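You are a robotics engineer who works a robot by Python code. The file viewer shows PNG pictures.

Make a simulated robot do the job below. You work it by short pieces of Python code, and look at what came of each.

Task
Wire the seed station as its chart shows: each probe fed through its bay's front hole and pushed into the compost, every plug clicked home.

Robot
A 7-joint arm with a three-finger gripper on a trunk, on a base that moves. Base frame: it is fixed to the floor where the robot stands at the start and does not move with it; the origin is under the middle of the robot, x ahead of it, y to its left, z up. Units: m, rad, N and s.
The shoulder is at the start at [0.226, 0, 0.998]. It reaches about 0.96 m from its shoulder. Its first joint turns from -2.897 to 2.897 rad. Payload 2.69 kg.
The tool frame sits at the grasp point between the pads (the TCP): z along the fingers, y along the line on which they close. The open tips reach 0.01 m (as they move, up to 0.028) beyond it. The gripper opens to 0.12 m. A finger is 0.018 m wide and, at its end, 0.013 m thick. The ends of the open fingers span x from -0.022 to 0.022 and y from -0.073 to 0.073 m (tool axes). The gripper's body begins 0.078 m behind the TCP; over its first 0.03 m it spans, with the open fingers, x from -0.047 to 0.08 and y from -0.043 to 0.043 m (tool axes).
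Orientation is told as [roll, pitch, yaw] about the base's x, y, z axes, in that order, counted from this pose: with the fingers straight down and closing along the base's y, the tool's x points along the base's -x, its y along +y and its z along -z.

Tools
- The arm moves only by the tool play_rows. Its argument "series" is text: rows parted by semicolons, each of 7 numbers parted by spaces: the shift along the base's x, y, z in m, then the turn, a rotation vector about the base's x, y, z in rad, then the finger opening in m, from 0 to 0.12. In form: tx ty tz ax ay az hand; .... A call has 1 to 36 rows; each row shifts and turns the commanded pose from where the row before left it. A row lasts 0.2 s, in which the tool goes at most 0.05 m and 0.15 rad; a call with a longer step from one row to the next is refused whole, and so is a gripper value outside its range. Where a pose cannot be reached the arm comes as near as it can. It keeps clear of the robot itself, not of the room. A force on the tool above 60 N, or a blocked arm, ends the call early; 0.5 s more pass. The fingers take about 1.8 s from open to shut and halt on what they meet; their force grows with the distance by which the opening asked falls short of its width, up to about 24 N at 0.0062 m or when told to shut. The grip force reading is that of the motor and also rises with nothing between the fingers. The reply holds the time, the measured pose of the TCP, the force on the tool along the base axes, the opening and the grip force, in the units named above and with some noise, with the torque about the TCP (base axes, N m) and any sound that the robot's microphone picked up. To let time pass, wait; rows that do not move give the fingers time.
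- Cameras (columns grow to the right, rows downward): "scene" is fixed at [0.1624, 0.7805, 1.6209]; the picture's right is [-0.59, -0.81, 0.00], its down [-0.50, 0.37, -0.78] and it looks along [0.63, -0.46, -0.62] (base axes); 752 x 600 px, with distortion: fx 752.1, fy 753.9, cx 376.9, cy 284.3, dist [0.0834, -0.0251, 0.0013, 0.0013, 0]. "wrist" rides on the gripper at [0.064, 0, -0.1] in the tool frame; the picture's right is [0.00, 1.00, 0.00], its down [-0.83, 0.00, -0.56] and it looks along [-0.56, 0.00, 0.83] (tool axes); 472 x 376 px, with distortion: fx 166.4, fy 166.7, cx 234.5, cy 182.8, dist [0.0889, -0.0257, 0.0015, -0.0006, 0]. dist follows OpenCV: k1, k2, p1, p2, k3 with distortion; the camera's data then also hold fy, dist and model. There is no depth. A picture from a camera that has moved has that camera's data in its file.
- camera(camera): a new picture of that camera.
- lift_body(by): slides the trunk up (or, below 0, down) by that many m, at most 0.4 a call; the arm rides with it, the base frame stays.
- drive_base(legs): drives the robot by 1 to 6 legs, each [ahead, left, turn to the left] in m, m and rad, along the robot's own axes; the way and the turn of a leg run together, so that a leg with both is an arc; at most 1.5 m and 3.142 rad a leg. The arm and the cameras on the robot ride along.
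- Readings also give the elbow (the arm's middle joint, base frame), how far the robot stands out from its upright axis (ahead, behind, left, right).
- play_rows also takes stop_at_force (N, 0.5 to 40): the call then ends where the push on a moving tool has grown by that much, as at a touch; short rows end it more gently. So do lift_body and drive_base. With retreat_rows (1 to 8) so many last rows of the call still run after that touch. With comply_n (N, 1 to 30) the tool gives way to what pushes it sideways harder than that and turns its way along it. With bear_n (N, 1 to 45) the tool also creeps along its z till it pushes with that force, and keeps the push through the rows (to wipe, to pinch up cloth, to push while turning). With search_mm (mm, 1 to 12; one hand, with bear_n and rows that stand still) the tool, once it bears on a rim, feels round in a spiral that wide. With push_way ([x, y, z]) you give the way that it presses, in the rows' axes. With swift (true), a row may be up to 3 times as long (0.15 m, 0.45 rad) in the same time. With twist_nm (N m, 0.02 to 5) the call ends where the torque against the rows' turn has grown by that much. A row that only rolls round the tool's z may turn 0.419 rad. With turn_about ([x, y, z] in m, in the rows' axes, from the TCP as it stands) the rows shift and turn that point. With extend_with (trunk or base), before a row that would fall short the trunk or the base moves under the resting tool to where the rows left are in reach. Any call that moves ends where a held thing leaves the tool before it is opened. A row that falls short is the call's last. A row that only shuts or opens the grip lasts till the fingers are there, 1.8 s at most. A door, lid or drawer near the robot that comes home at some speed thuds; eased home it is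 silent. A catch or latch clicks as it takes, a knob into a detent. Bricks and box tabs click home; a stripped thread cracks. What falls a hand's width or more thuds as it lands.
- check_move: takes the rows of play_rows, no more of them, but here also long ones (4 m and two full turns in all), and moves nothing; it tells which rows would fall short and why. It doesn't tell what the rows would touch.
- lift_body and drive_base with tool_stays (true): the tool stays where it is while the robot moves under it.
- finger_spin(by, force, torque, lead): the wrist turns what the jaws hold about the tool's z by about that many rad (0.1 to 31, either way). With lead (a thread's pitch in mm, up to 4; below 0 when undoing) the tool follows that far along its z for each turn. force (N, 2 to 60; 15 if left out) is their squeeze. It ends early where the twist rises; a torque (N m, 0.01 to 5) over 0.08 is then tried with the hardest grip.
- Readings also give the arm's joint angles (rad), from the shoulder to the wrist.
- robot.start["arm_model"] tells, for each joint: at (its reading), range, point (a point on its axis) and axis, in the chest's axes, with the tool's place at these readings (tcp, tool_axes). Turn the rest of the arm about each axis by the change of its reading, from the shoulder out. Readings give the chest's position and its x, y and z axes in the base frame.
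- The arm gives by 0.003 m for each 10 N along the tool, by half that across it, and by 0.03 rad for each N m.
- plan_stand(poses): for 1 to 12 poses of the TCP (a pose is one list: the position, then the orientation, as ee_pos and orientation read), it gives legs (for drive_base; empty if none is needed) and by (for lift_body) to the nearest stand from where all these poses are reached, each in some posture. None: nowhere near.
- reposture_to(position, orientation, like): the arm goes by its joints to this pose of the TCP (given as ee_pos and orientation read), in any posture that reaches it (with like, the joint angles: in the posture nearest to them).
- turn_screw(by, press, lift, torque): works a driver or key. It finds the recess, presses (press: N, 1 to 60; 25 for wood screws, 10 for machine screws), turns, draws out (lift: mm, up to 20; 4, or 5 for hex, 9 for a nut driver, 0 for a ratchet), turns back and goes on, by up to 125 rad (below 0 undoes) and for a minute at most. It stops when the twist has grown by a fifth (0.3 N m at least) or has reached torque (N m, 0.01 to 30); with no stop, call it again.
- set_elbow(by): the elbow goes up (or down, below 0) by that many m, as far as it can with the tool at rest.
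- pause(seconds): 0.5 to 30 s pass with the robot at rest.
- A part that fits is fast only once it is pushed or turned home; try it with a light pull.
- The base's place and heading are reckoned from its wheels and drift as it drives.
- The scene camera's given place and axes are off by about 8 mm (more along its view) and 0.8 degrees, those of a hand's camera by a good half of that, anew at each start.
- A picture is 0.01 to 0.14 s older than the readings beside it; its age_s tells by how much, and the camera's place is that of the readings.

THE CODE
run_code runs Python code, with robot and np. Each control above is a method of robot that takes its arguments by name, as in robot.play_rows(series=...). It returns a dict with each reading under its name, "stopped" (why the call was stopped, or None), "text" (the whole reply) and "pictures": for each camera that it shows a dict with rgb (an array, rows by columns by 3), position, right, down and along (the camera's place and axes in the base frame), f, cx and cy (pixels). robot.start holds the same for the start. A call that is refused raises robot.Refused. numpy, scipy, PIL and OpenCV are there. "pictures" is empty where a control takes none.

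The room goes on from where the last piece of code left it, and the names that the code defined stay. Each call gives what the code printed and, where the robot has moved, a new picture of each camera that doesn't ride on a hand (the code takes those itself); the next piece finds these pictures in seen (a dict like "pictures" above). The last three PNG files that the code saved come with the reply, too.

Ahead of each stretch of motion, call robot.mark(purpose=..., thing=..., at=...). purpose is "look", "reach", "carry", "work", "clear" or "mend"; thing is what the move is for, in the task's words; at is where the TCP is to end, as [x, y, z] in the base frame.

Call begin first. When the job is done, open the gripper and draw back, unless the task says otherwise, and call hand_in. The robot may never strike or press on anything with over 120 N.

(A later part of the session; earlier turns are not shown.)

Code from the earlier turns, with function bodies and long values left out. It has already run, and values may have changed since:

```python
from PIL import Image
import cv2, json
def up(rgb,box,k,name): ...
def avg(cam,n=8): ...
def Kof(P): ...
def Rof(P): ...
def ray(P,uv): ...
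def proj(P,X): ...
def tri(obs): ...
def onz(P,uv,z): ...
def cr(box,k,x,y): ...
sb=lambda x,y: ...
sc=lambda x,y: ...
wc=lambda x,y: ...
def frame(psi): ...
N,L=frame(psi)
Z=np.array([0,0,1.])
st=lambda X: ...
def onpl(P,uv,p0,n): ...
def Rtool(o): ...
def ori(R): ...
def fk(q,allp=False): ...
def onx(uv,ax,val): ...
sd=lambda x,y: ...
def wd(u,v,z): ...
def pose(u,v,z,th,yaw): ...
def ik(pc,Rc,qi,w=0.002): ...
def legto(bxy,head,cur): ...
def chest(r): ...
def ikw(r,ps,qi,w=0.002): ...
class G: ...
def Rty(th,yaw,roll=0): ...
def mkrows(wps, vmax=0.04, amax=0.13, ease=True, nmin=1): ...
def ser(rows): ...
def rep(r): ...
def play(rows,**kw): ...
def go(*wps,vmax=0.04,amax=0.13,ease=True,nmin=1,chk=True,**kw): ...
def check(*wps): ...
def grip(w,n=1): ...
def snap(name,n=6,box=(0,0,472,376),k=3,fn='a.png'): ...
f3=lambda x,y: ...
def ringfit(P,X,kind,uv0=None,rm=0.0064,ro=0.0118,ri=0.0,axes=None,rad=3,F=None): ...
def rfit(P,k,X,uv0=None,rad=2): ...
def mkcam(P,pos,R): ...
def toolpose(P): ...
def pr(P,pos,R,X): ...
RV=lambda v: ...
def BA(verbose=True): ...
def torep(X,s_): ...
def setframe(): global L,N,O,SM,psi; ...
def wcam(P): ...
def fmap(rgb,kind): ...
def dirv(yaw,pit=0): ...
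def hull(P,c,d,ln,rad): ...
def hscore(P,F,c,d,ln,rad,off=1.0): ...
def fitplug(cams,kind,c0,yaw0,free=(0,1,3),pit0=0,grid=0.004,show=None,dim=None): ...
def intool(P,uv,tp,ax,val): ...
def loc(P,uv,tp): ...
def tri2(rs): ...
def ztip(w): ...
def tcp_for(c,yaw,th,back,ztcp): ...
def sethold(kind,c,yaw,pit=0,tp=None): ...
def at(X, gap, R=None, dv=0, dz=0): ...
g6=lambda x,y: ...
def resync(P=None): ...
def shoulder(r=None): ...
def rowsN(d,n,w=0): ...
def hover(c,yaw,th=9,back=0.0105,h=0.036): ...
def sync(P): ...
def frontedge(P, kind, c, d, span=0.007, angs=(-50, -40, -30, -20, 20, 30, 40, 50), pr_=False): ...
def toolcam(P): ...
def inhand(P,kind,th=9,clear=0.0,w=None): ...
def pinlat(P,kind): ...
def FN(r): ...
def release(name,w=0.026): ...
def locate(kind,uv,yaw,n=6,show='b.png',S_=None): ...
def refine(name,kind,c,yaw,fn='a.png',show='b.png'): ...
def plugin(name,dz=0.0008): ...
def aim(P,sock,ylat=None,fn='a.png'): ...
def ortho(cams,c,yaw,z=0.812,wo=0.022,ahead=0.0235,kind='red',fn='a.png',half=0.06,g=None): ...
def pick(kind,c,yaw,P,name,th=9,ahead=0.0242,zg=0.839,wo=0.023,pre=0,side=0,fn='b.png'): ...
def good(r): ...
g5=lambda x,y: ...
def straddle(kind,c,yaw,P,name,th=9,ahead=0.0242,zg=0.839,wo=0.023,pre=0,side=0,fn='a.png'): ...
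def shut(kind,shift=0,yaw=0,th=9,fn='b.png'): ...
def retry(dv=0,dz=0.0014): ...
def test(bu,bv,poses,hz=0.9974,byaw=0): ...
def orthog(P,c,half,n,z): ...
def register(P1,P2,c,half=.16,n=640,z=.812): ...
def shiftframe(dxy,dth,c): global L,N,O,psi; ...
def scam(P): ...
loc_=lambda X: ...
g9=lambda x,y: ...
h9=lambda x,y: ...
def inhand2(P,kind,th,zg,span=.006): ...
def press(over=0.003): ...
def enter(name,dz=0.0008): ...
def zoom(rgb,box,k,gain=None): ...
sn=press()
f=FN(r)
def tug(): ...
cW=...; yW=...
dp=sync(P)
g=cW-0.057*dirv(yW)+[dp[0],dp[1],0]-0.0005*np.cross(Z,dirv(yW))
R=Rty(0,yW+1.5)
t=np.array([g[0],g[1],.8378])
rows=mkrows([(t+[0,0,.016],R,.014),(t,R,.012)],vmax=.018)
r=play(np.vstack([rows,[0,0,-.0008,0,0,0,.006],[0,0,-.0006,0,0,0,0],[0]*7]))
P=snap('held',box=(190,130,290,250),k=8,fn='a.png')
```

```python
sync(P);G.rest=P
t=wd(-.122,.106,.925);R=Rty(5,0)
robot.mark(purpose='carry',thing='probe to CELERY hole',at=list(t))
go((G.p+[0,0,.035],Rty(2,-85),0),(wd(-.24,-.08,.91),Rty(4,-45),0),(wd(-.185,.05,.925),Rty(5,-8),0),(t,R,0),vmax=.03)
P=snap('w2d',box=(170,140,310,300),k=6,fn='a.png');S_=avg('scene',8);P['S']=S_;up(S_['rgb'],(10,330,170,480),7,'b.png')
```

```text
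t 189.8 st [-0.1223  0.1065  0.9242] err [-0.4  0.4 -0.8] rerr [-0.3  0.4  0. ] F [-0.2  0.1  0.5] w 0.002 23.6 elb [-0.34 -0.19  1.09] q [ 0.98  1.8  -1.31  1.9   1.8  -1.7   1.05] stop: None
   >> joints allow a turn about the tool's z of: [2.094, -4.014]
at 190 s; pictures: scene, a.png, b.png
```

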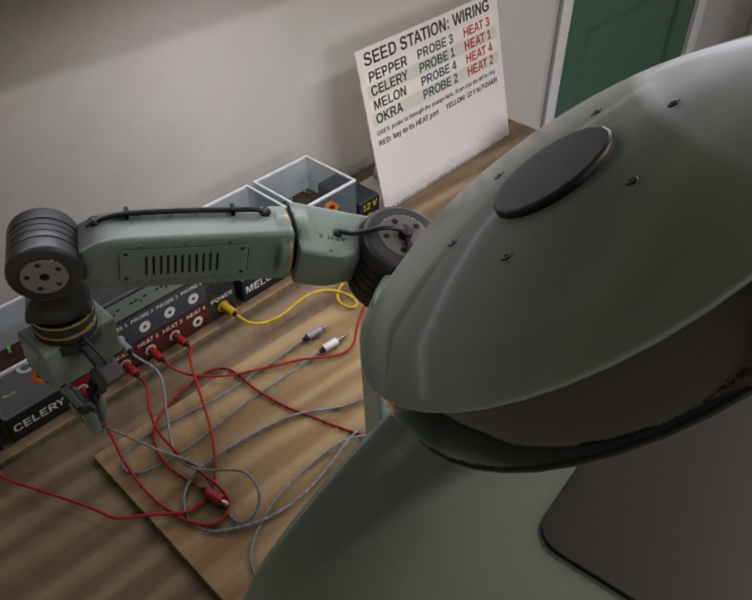

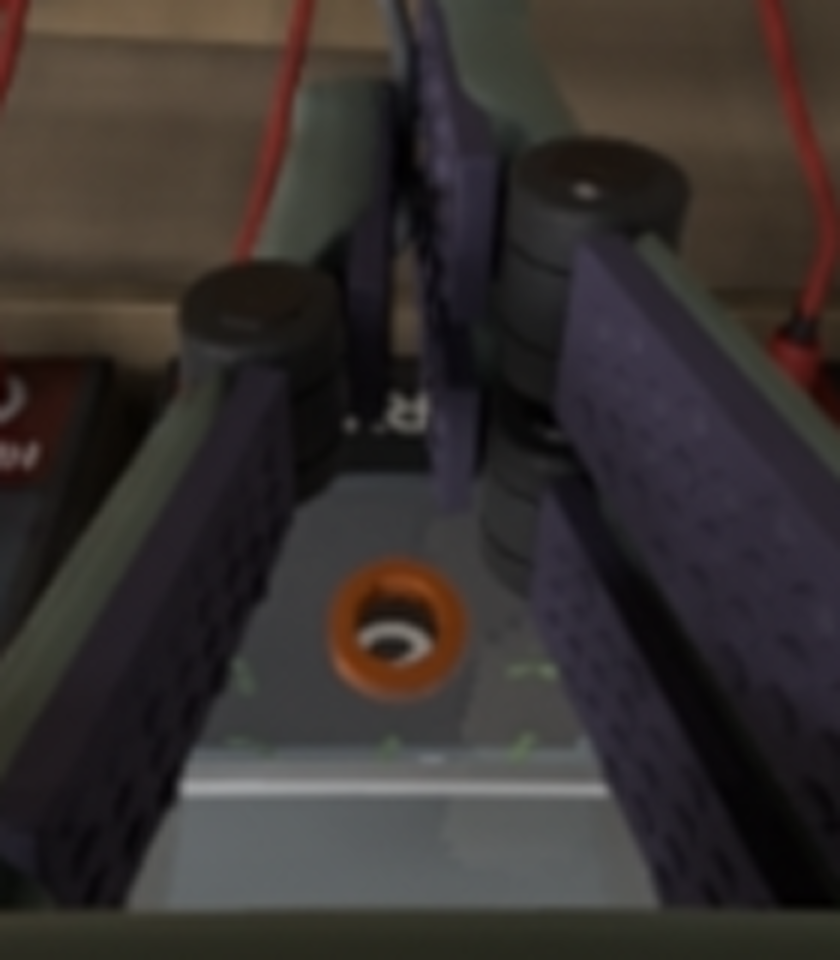

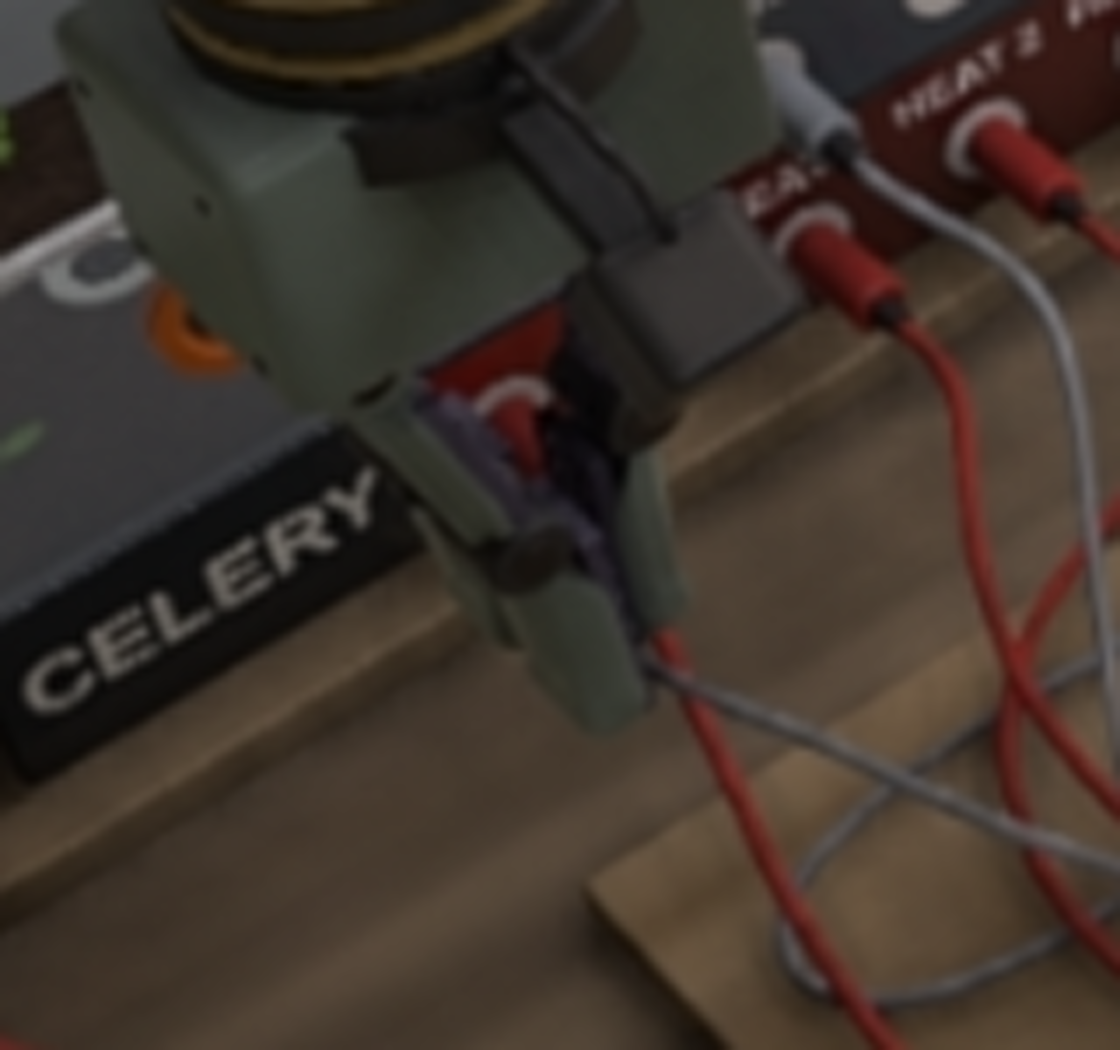

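```python
P=snap('w2d',n=16,fn=None)
Image.fromarray(np.hstack([zoom(P['rgb'],(205,110,270,215),10),zoom(G.rest['rgb'],(205,110,270,215),10)])).save('a.png')
S_=avg('scene',16);Image.fromarray(zoom(S_['rgb'],(55,375,135,455),12)).save('b.png')
up(P['rgb'],(0,0,472,376),3,'c.png')
```

```text
at 190 s; pictures: a.png, b.png, c.png
```

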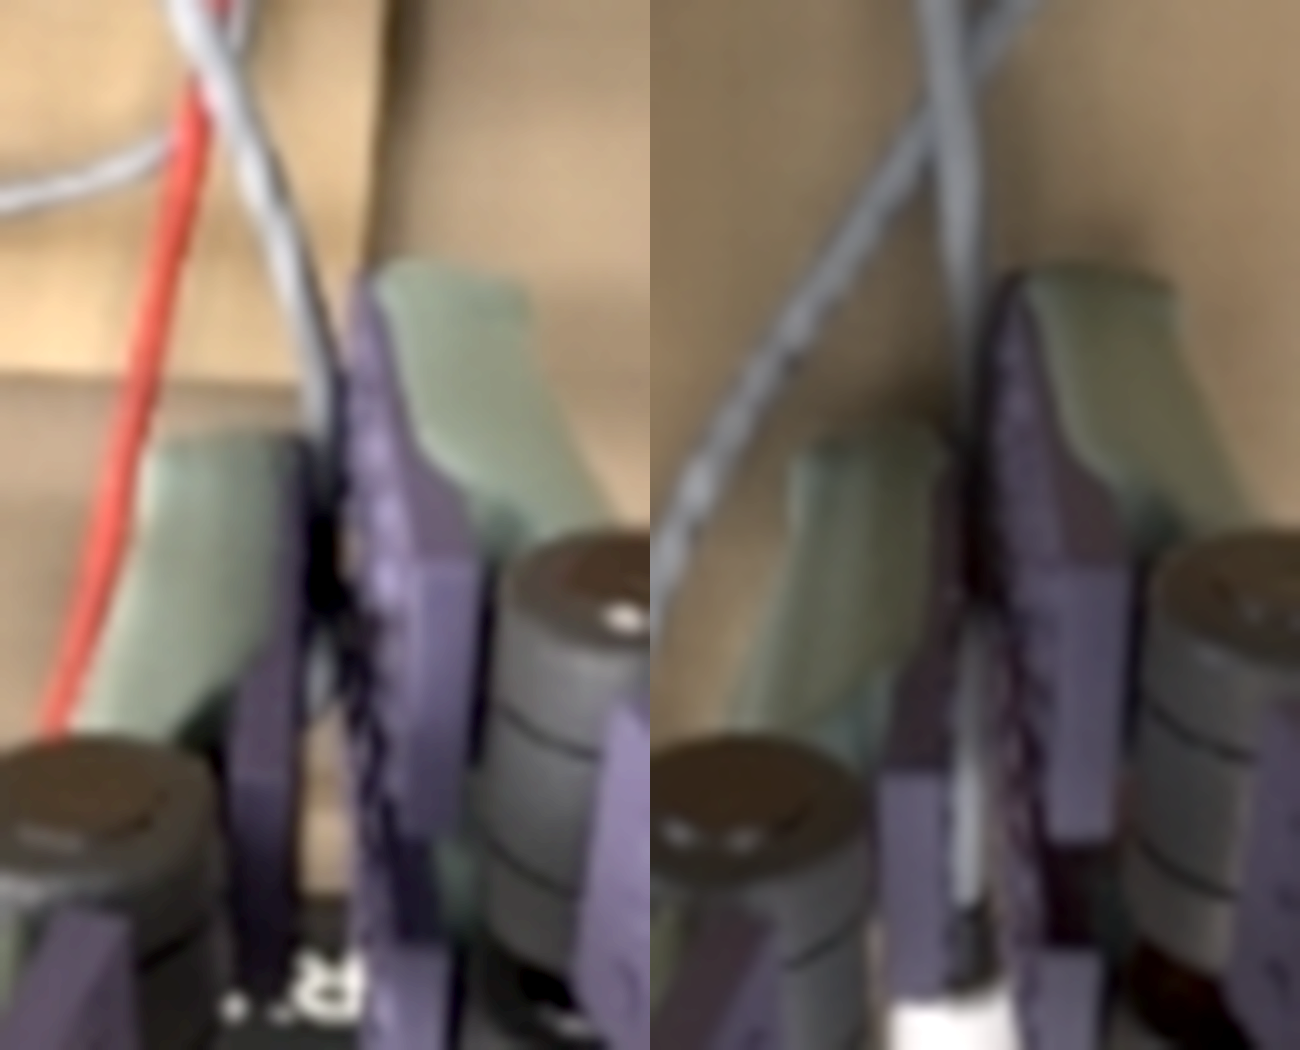

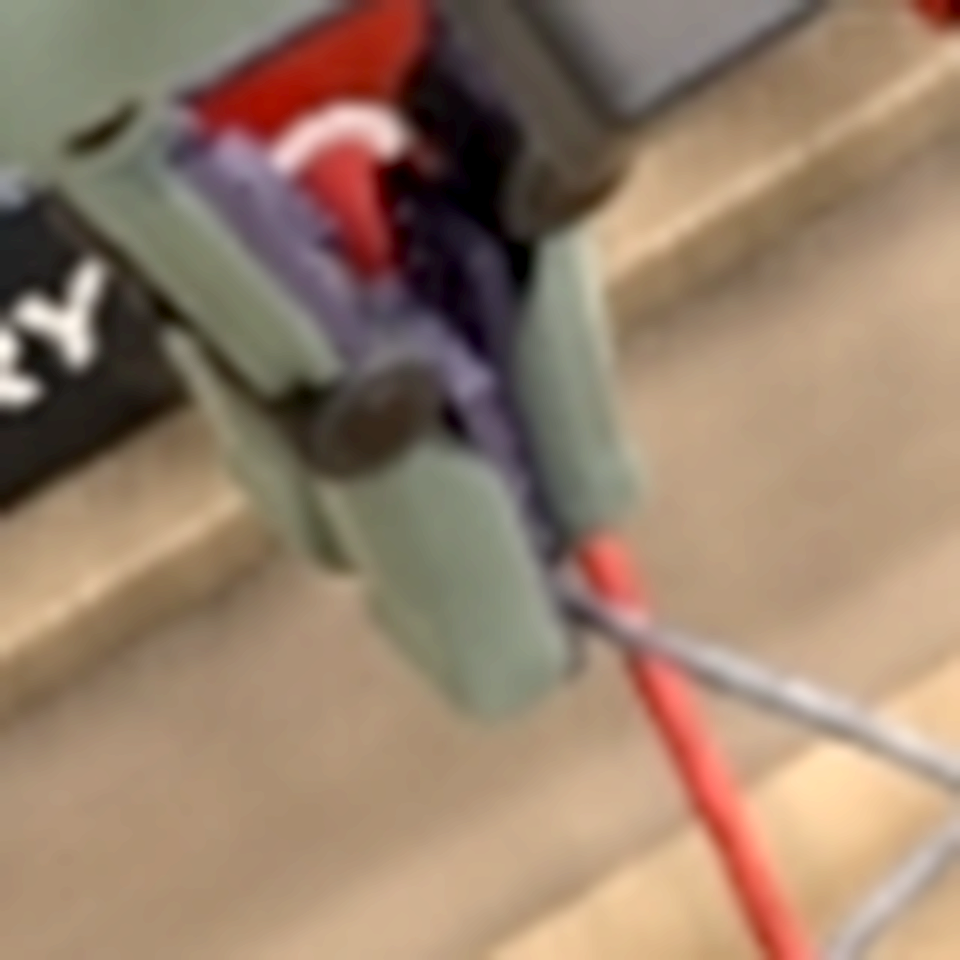

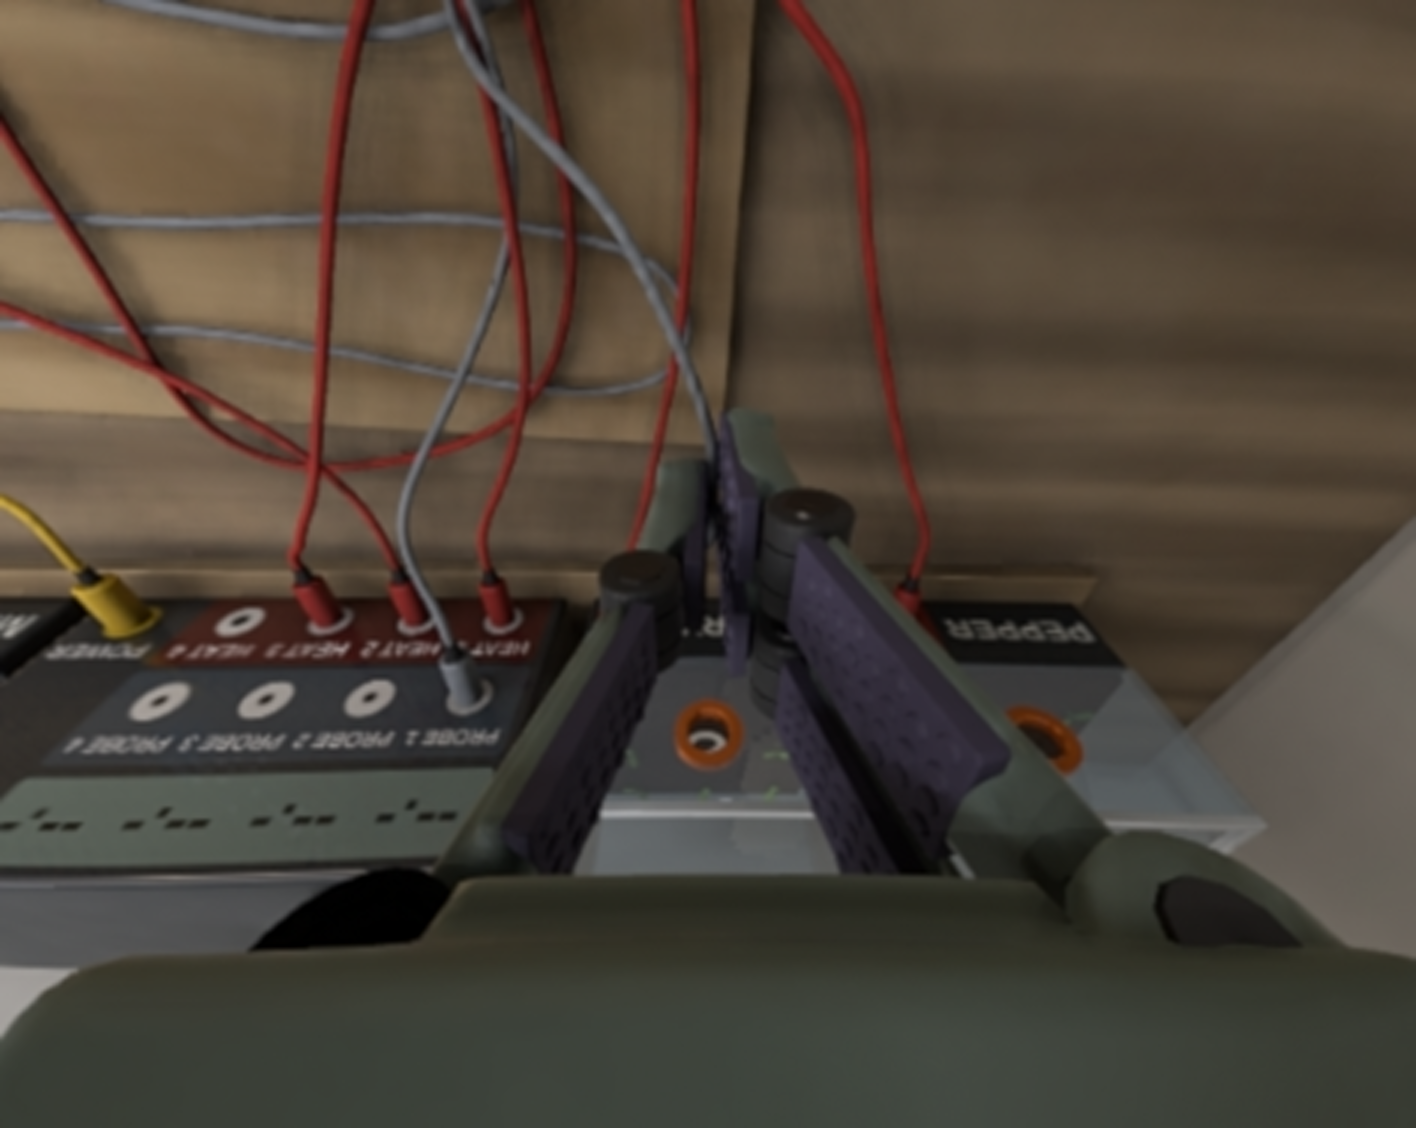

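```python
import inspect
print(st(G.p),G.w)
from PIL import Image
s=robot.camera(camera='scene')['pictures']['scene']
Image.fromarray(s['rgb']).resize((1504,1200),Image.LANCZOS).save('s.png')
w=robot.camera(camera='wrist')['pictures']['wrist']
Image.fromarray(w['rgb']).resize((1416,1128),Image.LANCZOS).save('w.png')
```

```text
[-0.122  0.106  0.925] 0.0
at 190 s; pictures: s.png, w.png
```

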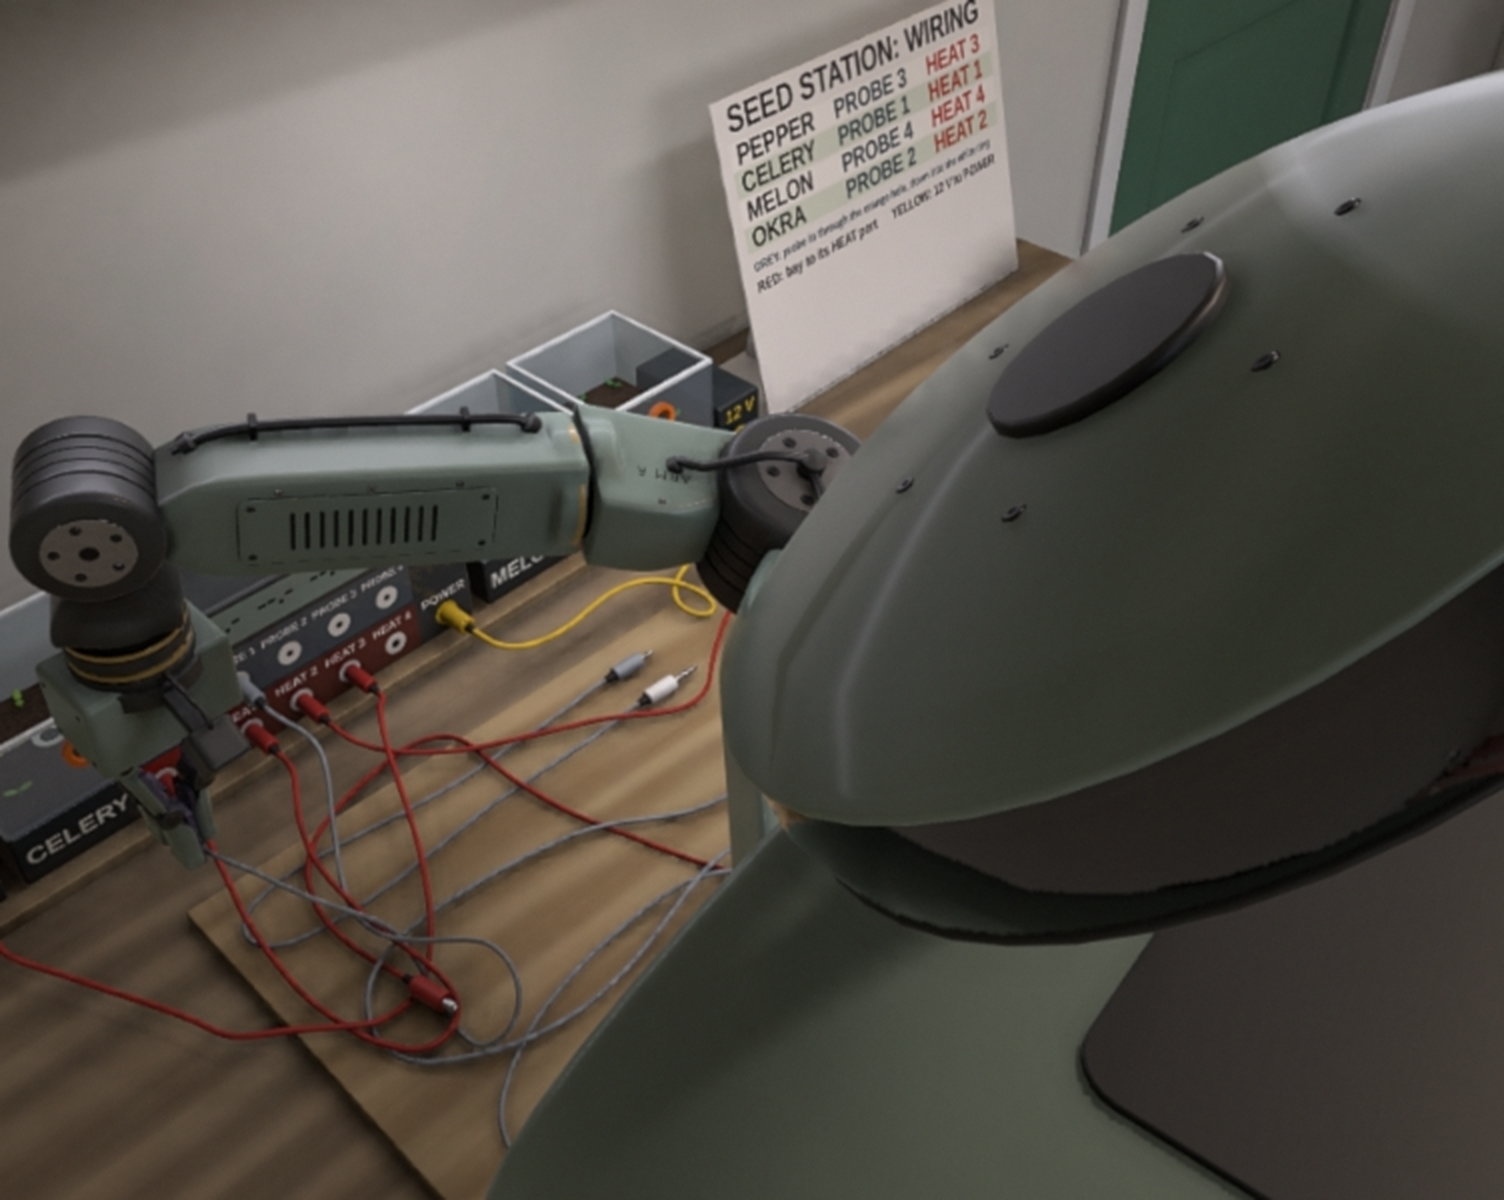

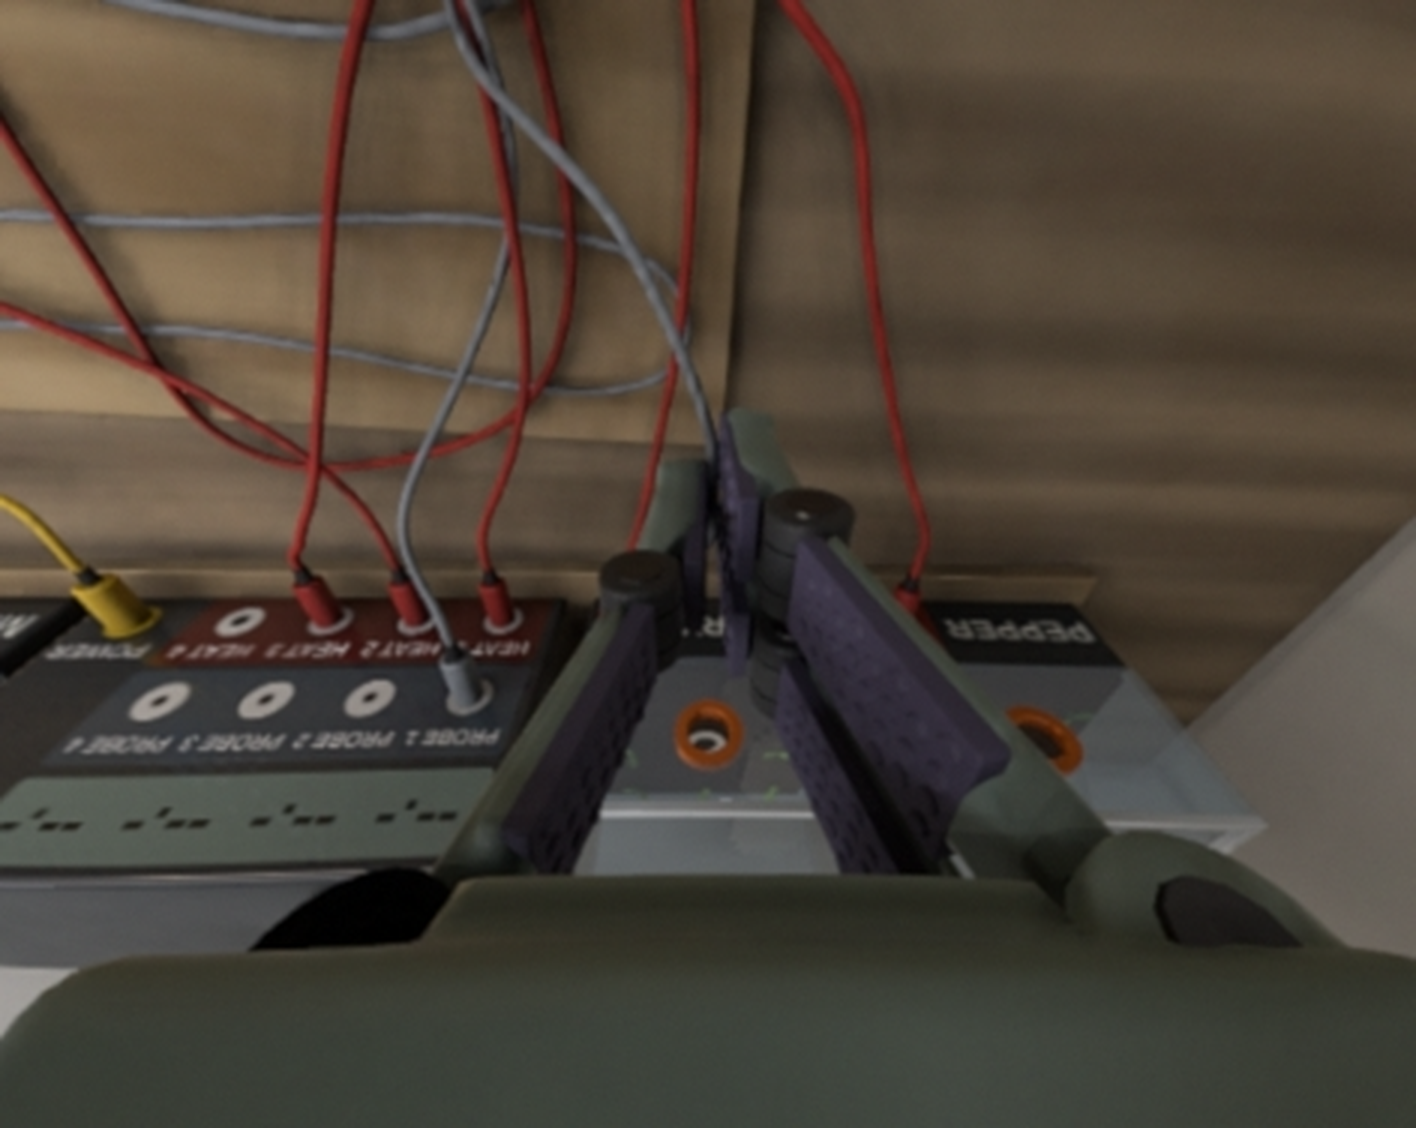

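```python
S_=avg('scene',10);SC=scam(S_)
tip=G.p+G.R@np.array([0,0,.0235])
print('tip',st(tip),'ray',[round(float(x),2) for x in ((tip-SC['position'])@N,(tip-SC['position'])@L,(tip-SC['position'])[2])])
b=(60,370,140,470);k=11
im=cv2.resize(np.ascontiguousarray(S_['rgb'][b[1]:b[3],b[0]:b[2]]),None,fx=k,fy=k,interpolation=cv2.INTER_CUBIC);im=(255*(im/255.)**0.7).astype(np.uint8);im2=im.copy()
for a in (0,20,40,50,60,75,90):
    d=np.cos(np.radians(a))*N-np.sin(np.radians(a))*Z
    p0=tip+.012*N
    uv=proj(SC,np.array([p0+d*.02,p0+d*.079]));q=((uv-b[:2]+.5)*k).astype(int)
    cv2.line(im2,tuple(q[0].tolist()),tuple(q[1].tolist()),(0,255,255),1);cv2.putText(im2,str(a),tuple(q[1].tolist()),0,.6,(255,255,0),1)
Image.fromarray(np.hstack([im,im2])).save('s.png')
P=snap('hang',n=10,box=(205,130,275,240),k=10,fn='w.png')
for th in (30,45,60,75): check((wd(-.13,.106,.93),Rty(th,0),0))
print(G.r['text'])
```

```text
tip [-0.12    0.106   0.9016] ray [0.67, -0.22, -0.71]
5 every row is in reach
7 every row is in reach
9 every row is in reach
11 would fall short: row 8, 9, 10 (row 8: joint 4 at its end (1 is at the shoulder); short by 0.002 m and 0.052 rad; the last pose is in reach with the trunk moved by -0.15 m; with extend_with the robot looks for a place from which the rows are in reach)
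time_s: 189.8
ee_pos: [0.8766, 0.6843, 0.9242]
orientation: [-0.003, -0.08, 0.201]
contact_force: [-0.2, 0.1, 0.5]
moment: [0.0, -0.01, 0.0]
grip_width: 0.002
grip_force: 23.6
joint angles: [0.979, 1.798, -1.311, 1.902, 1.803, -1.696, 1.054]
elbow: [0.7176, 0.3532, 1.0909]
joints allow a turn about the tool's z of: [2.094, -4.014]
trunk travel left (down, up): [-0.576, 0.037]
robot x, y, heading: [0.2122, 0.4863, 0.29]
stands out: [0.734, 0.306, 0.306, 0.337]
chest position: [0.3329, 0.5217, 1.0009]
chest axes: [[0.9593, 0.2825, 0.0001], [-0.2825, 0.9593, 0.0001], [-0.0001, -0.0001, 1.0]]
at 190 s; pictures: scene, s.png, w.png
```

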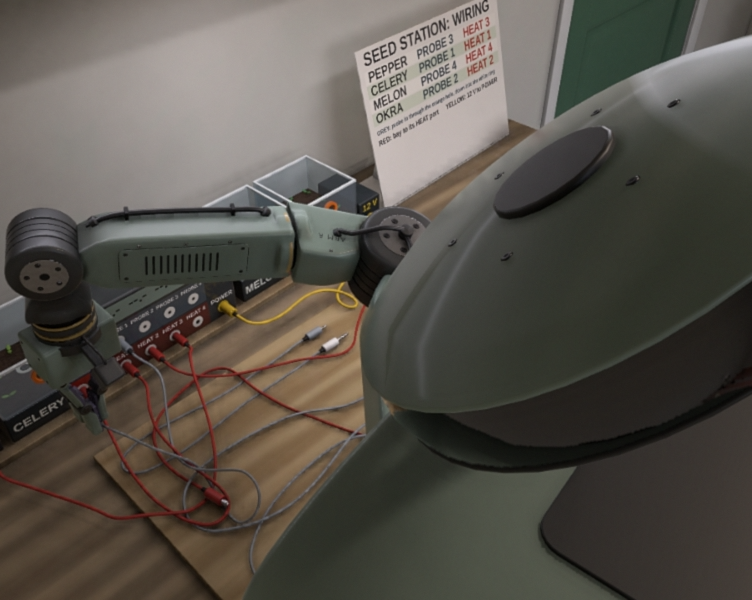

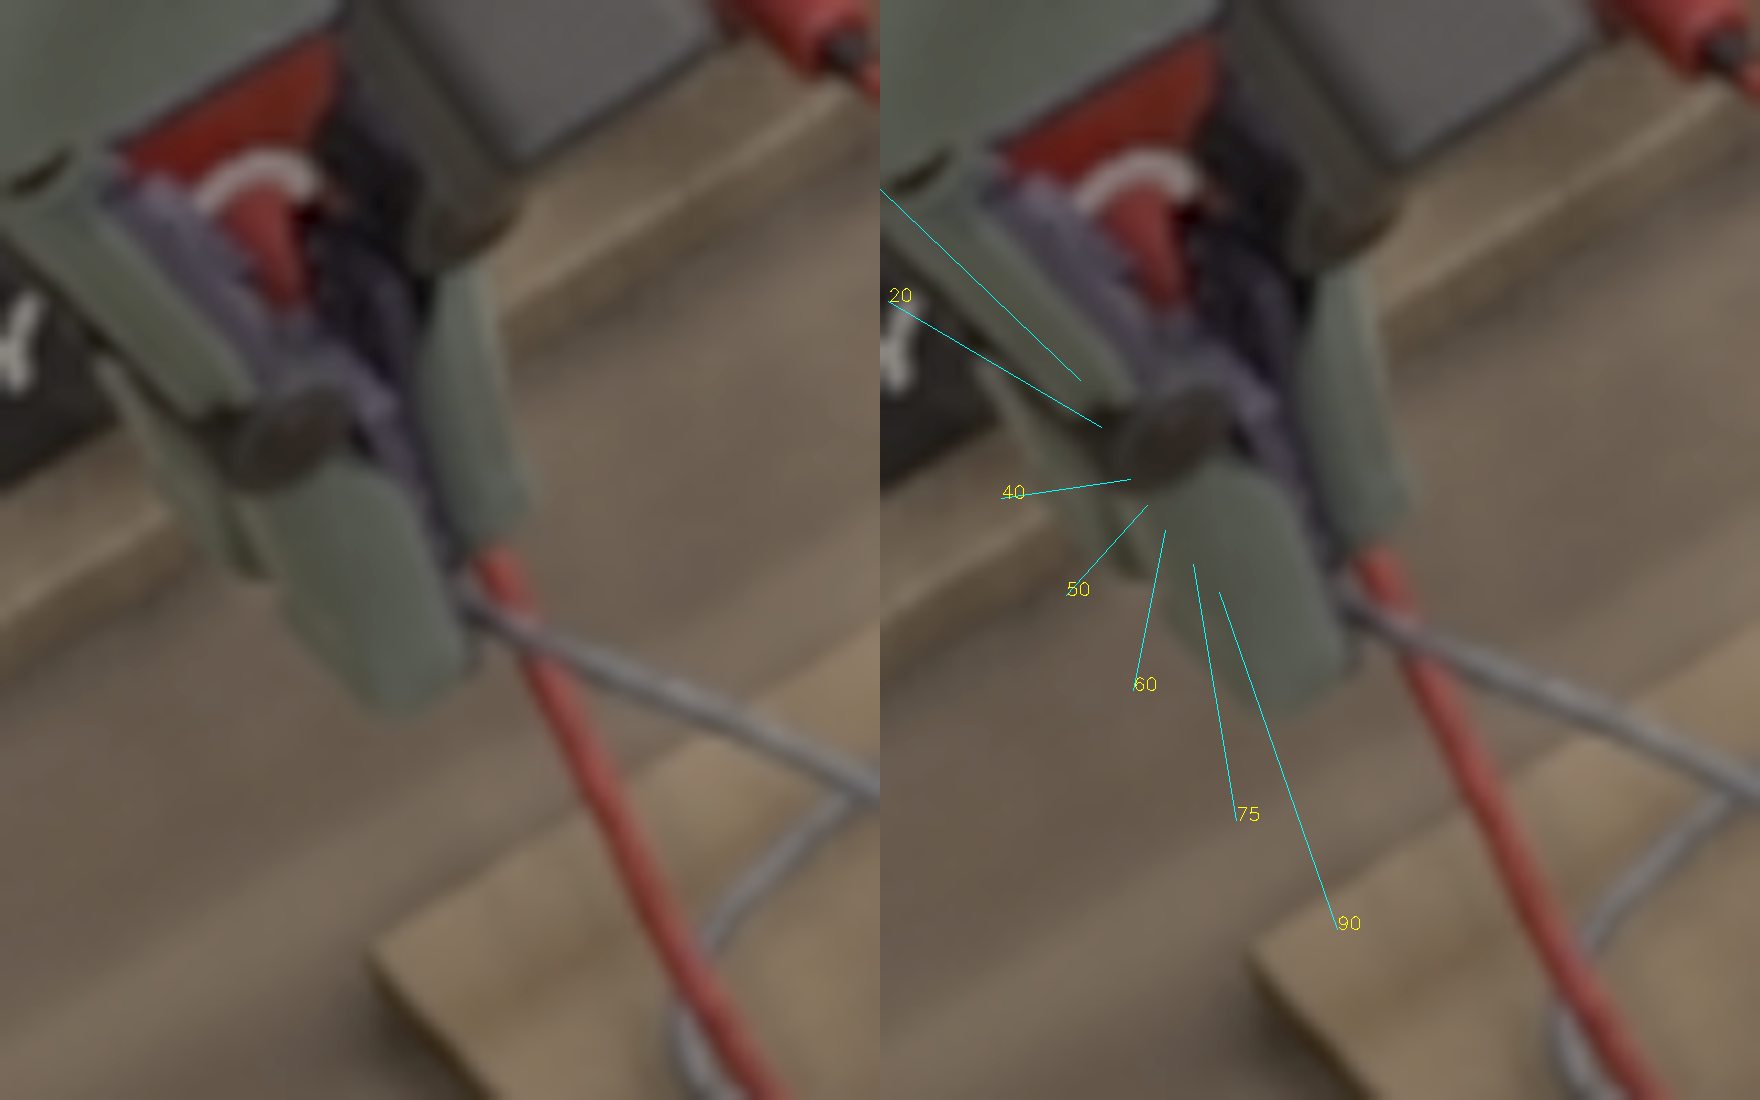

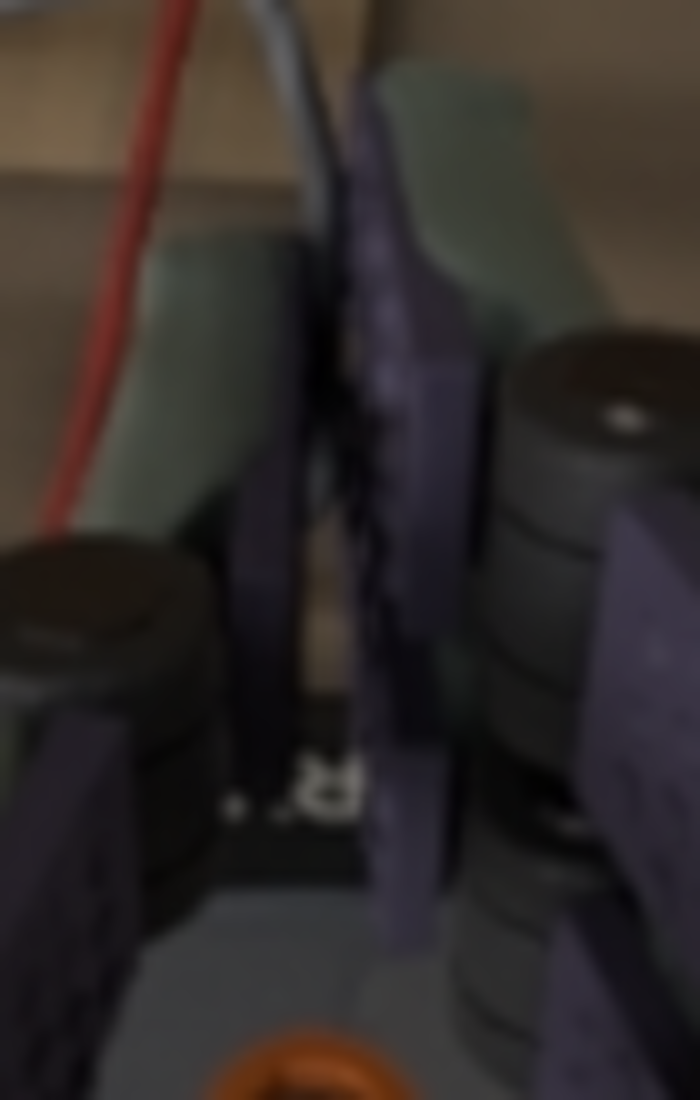

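```python
from matplotlib.path import Path as MP
```

```text
Traceback (most recent call last):
  File "code81", line 1, in <module>
    from matplotlib.path import Path as MP
ModuleNotFoundError: No module named 'matplotlib'
at 190 s; pictures: none, as the robot has not moved
```

```python
sp=np.array([(0,-600),(900,-600),(720,30),(530,170),(480,260),(540,510),(470,560),(470,690),(400,720),(275,620),(270,580),(225,570),(95,360),(190,420),(0,215),(-300,150),(-300,-600)])/11.+[60,370]-.5
hole=np.array([(110,160),(335,35),(320,200),(300,320)])/11.+[60,370]-.5
wp=np.array([(665,462),(708,460),(706,660),(680,665),(580,875),(440,875),(605,600),(600,560),(640,545)])/3.-.5
wp2=np.array([(722,412),(772,415),(800,490),(850,500),(850,545),(1105,830),(1100,900),(840,875),(775,715),(748,670),(728,670)])/3.-.5
def inp(poly,uv): return np.array([cv2.pointPolygonTest(poly.astype(np.float32),(float(a),float(b)),True) for a,b in uv])
Wc=wcam(P);p0=tip+.012*N
print('      '+' '.join('%4d'%y for y in range(-60,41,10)))
for a in range(-10,100,10):
    row=''
    for y in range(-60,41,10):
        d=dirv(y)*np.cos(np.radians(a))-Z*np.sin(np.radians(a))
        X=np.array([p0+d*s for s in (.03,.04,.05,.065,.077)])
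        us=proj(SC,X);uw=proj(Wc,X)
        hs=(inp(sp,us)>0).all() and (inp(hole,us)<1).all();hw=(np.maximum(inp(wp,uw),inp(wp2,uw))>0).all()
        row+='   '+('S' if hs else '.')+('W' if hw else '.')
    print('%4d '%a,row)
```

```text
-60  -50  -40  -30  -20  -10    0   10   20   30   40
 -10     S.   S.   SW   .W   .W   S.   S.   ..   .W   .W   .W
   0     S.   S.   SW   .W   .W   S.   S.   ..   .W   .W   .W
  10     ..   S.   S.   .W   .W   SW   ..   .W   .W   .W   .W
  20     ..   ..   S.   SW   .W   SW   ..   ..   .W   .W   .W
  30     ..   ..   SW   SW   SW   SW   ..   ..   .W   .W   .W
  40     ..   ..   S.   SW   SW   SW   ..   ..   .W   .W   .W
  50     ..   ..   S.   SW   SW   SW   ..   ..   .W   .W   .W
  60     ..   ..   ..   SW   SW   .W   ..   ..   .W   .W   .W
  70     ..   ..   .W   .W   .W   .W   ..   ..   ..   .W   .W
  80     ..   ..   ..   ..   ..   ..   ..   ..   ..   ..   ..
  90     ..   ..   ..   ..   ..   ..   ..   ..   ..   ..   ..
at 190 s; pictures: none, as the robot has not moved
```

```python
R=Rty(15,22);t=wd(-.105,.106,.915)-R@np.array([0,0,.0235])
robot.mark(purpose='carry',thing='celery probe',at=list(t))
r=go((t,R,0),vmax=.02,amax=.09)
def sz(box,k=10,fn='s.png',n=8):
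    S_=avg('scene',n);im=cv2.resize(np.ascontiguousarray(S_['rgb'][box[1]:box[3],box[0]:box[2]]),None,fx=k,fy=k,interpolation=cv2.INTER_CUBIC);im=(255*(im/255.)**0.7).astype(np.uint8)
    Image.fromarray(im).save(fn);return S_
S_=sz((10,350,140,470),9)
P=snap('hang2',n=8,box=(170,120,310,280),k=7,fn='w.png')
```

```text
t 191.5 st [-0.1115  0.1043  0.9376] err [-0.9  0.4 -0.1] rerr [-0.3  0.2  0.1] F [-0.6 -0.2 -0.7] w 0.002 23.8 elb [-0.36 -0.21  1.07] q [ 1.05  1.74 -1.23  1.98  1.71 -1.61  0.67] stop: None
   >> joints allow a turn about the tool's z of: [2.443, -3.665]
at 192 s; pictures: scene, s.png, w.png
```

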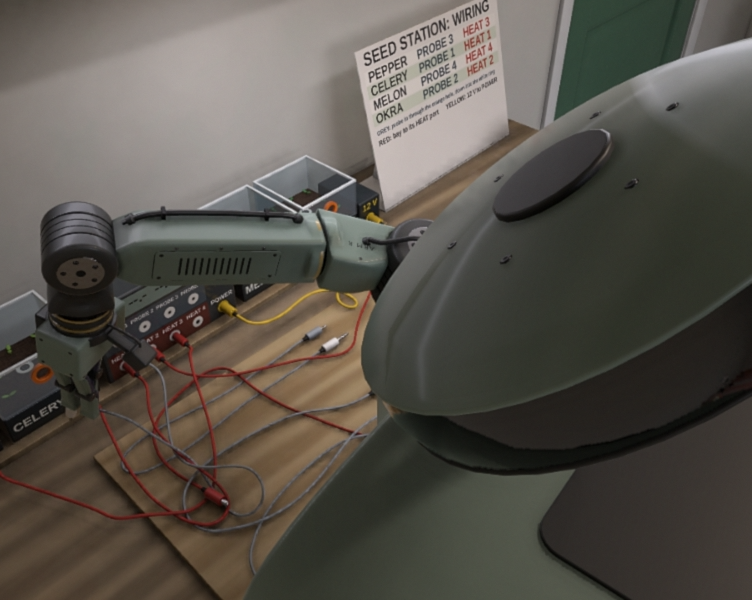

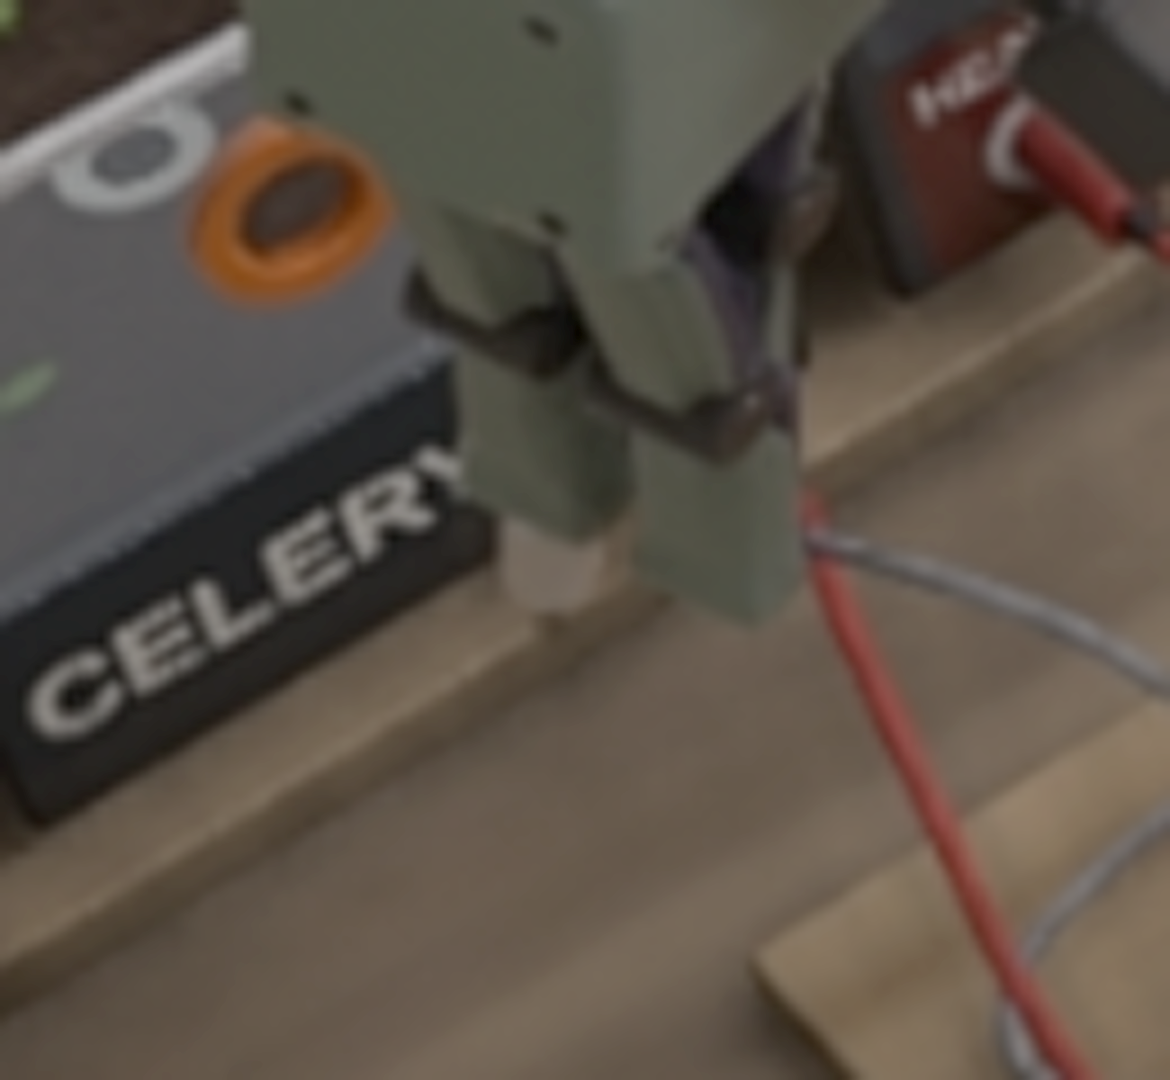

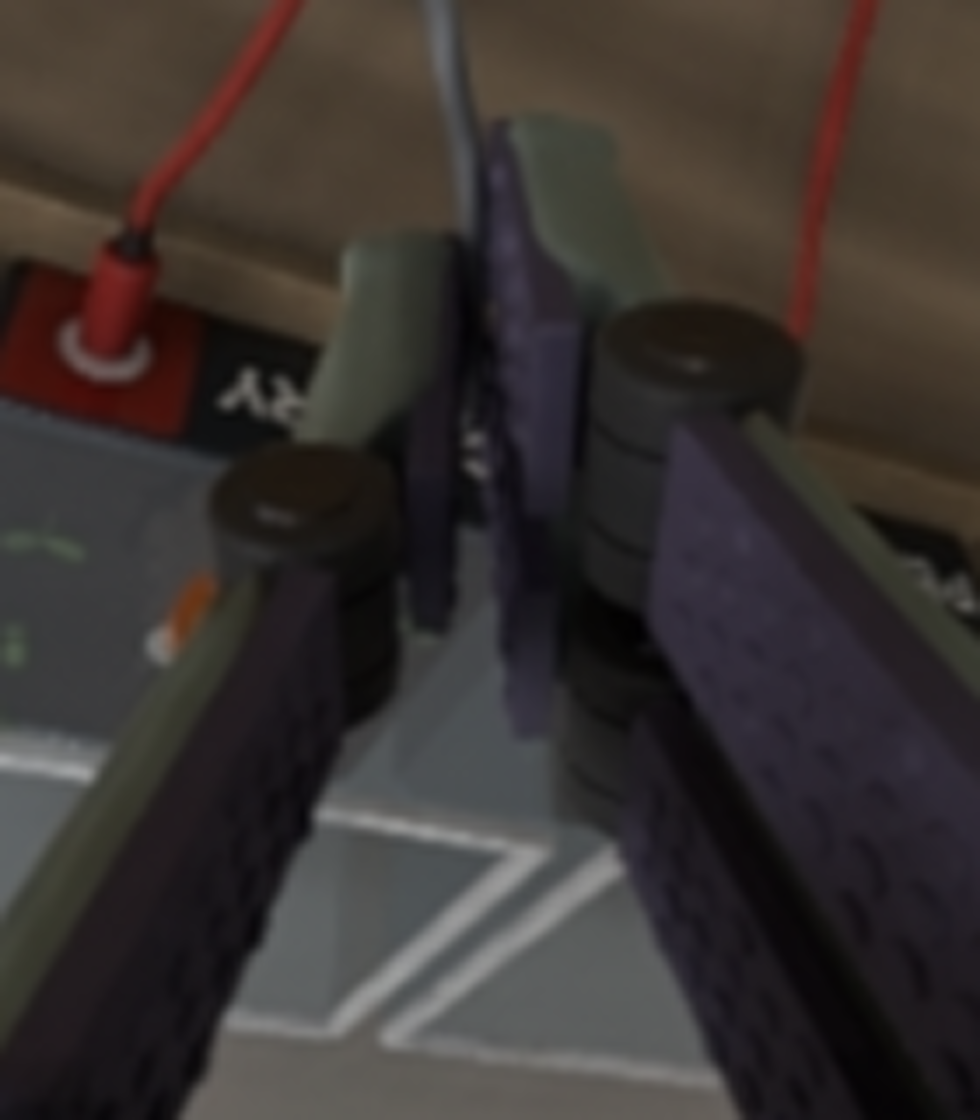

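```python
PZ=np.array([-.009,0,.0225])   # pinch point in the tool frame
def pinch(u,v,z,th,yaw,roll=0):
    R=Rty(th,yaw,roll);return wd(u,v,z)-R@PZ,R,0
for w_ in (pinch(-.085,.106,.945,68,18),pinch(-.015,.106,.905,68,18)): check(w_)
a=pinch(-.085,.106,.945,68,18)
robot.mark(purpose='carry',thing='celery probe',at=list(a[0]))
r=go(a,vmax=.02,amax=.11)
P=snap('hang3',n=8,box=(150,80,320,260),k=6,fn='w.png')
up(P['rgb'],(0,0,472,376),2,'a.png')
```

```text
9 every row is in reach
9 every row is in reach
t 194.2 st [-0.1078  0.0991  0.9476] err [0.1 0.6 2.5] rerr [-0.3  0.1  0.2] F [ 0.5  0.5 -0.4] w 0.002 24.3 elb [-0.48 -0.27  0.92] q [ 1.43  1.33 -1.35  2.55  0.7  -1.11  0.94] stop: None
   >> joints allow a turn about the tool's z of: [2.967, -1.571]
at 194 s; pictures: scene, w.png, a.png
```

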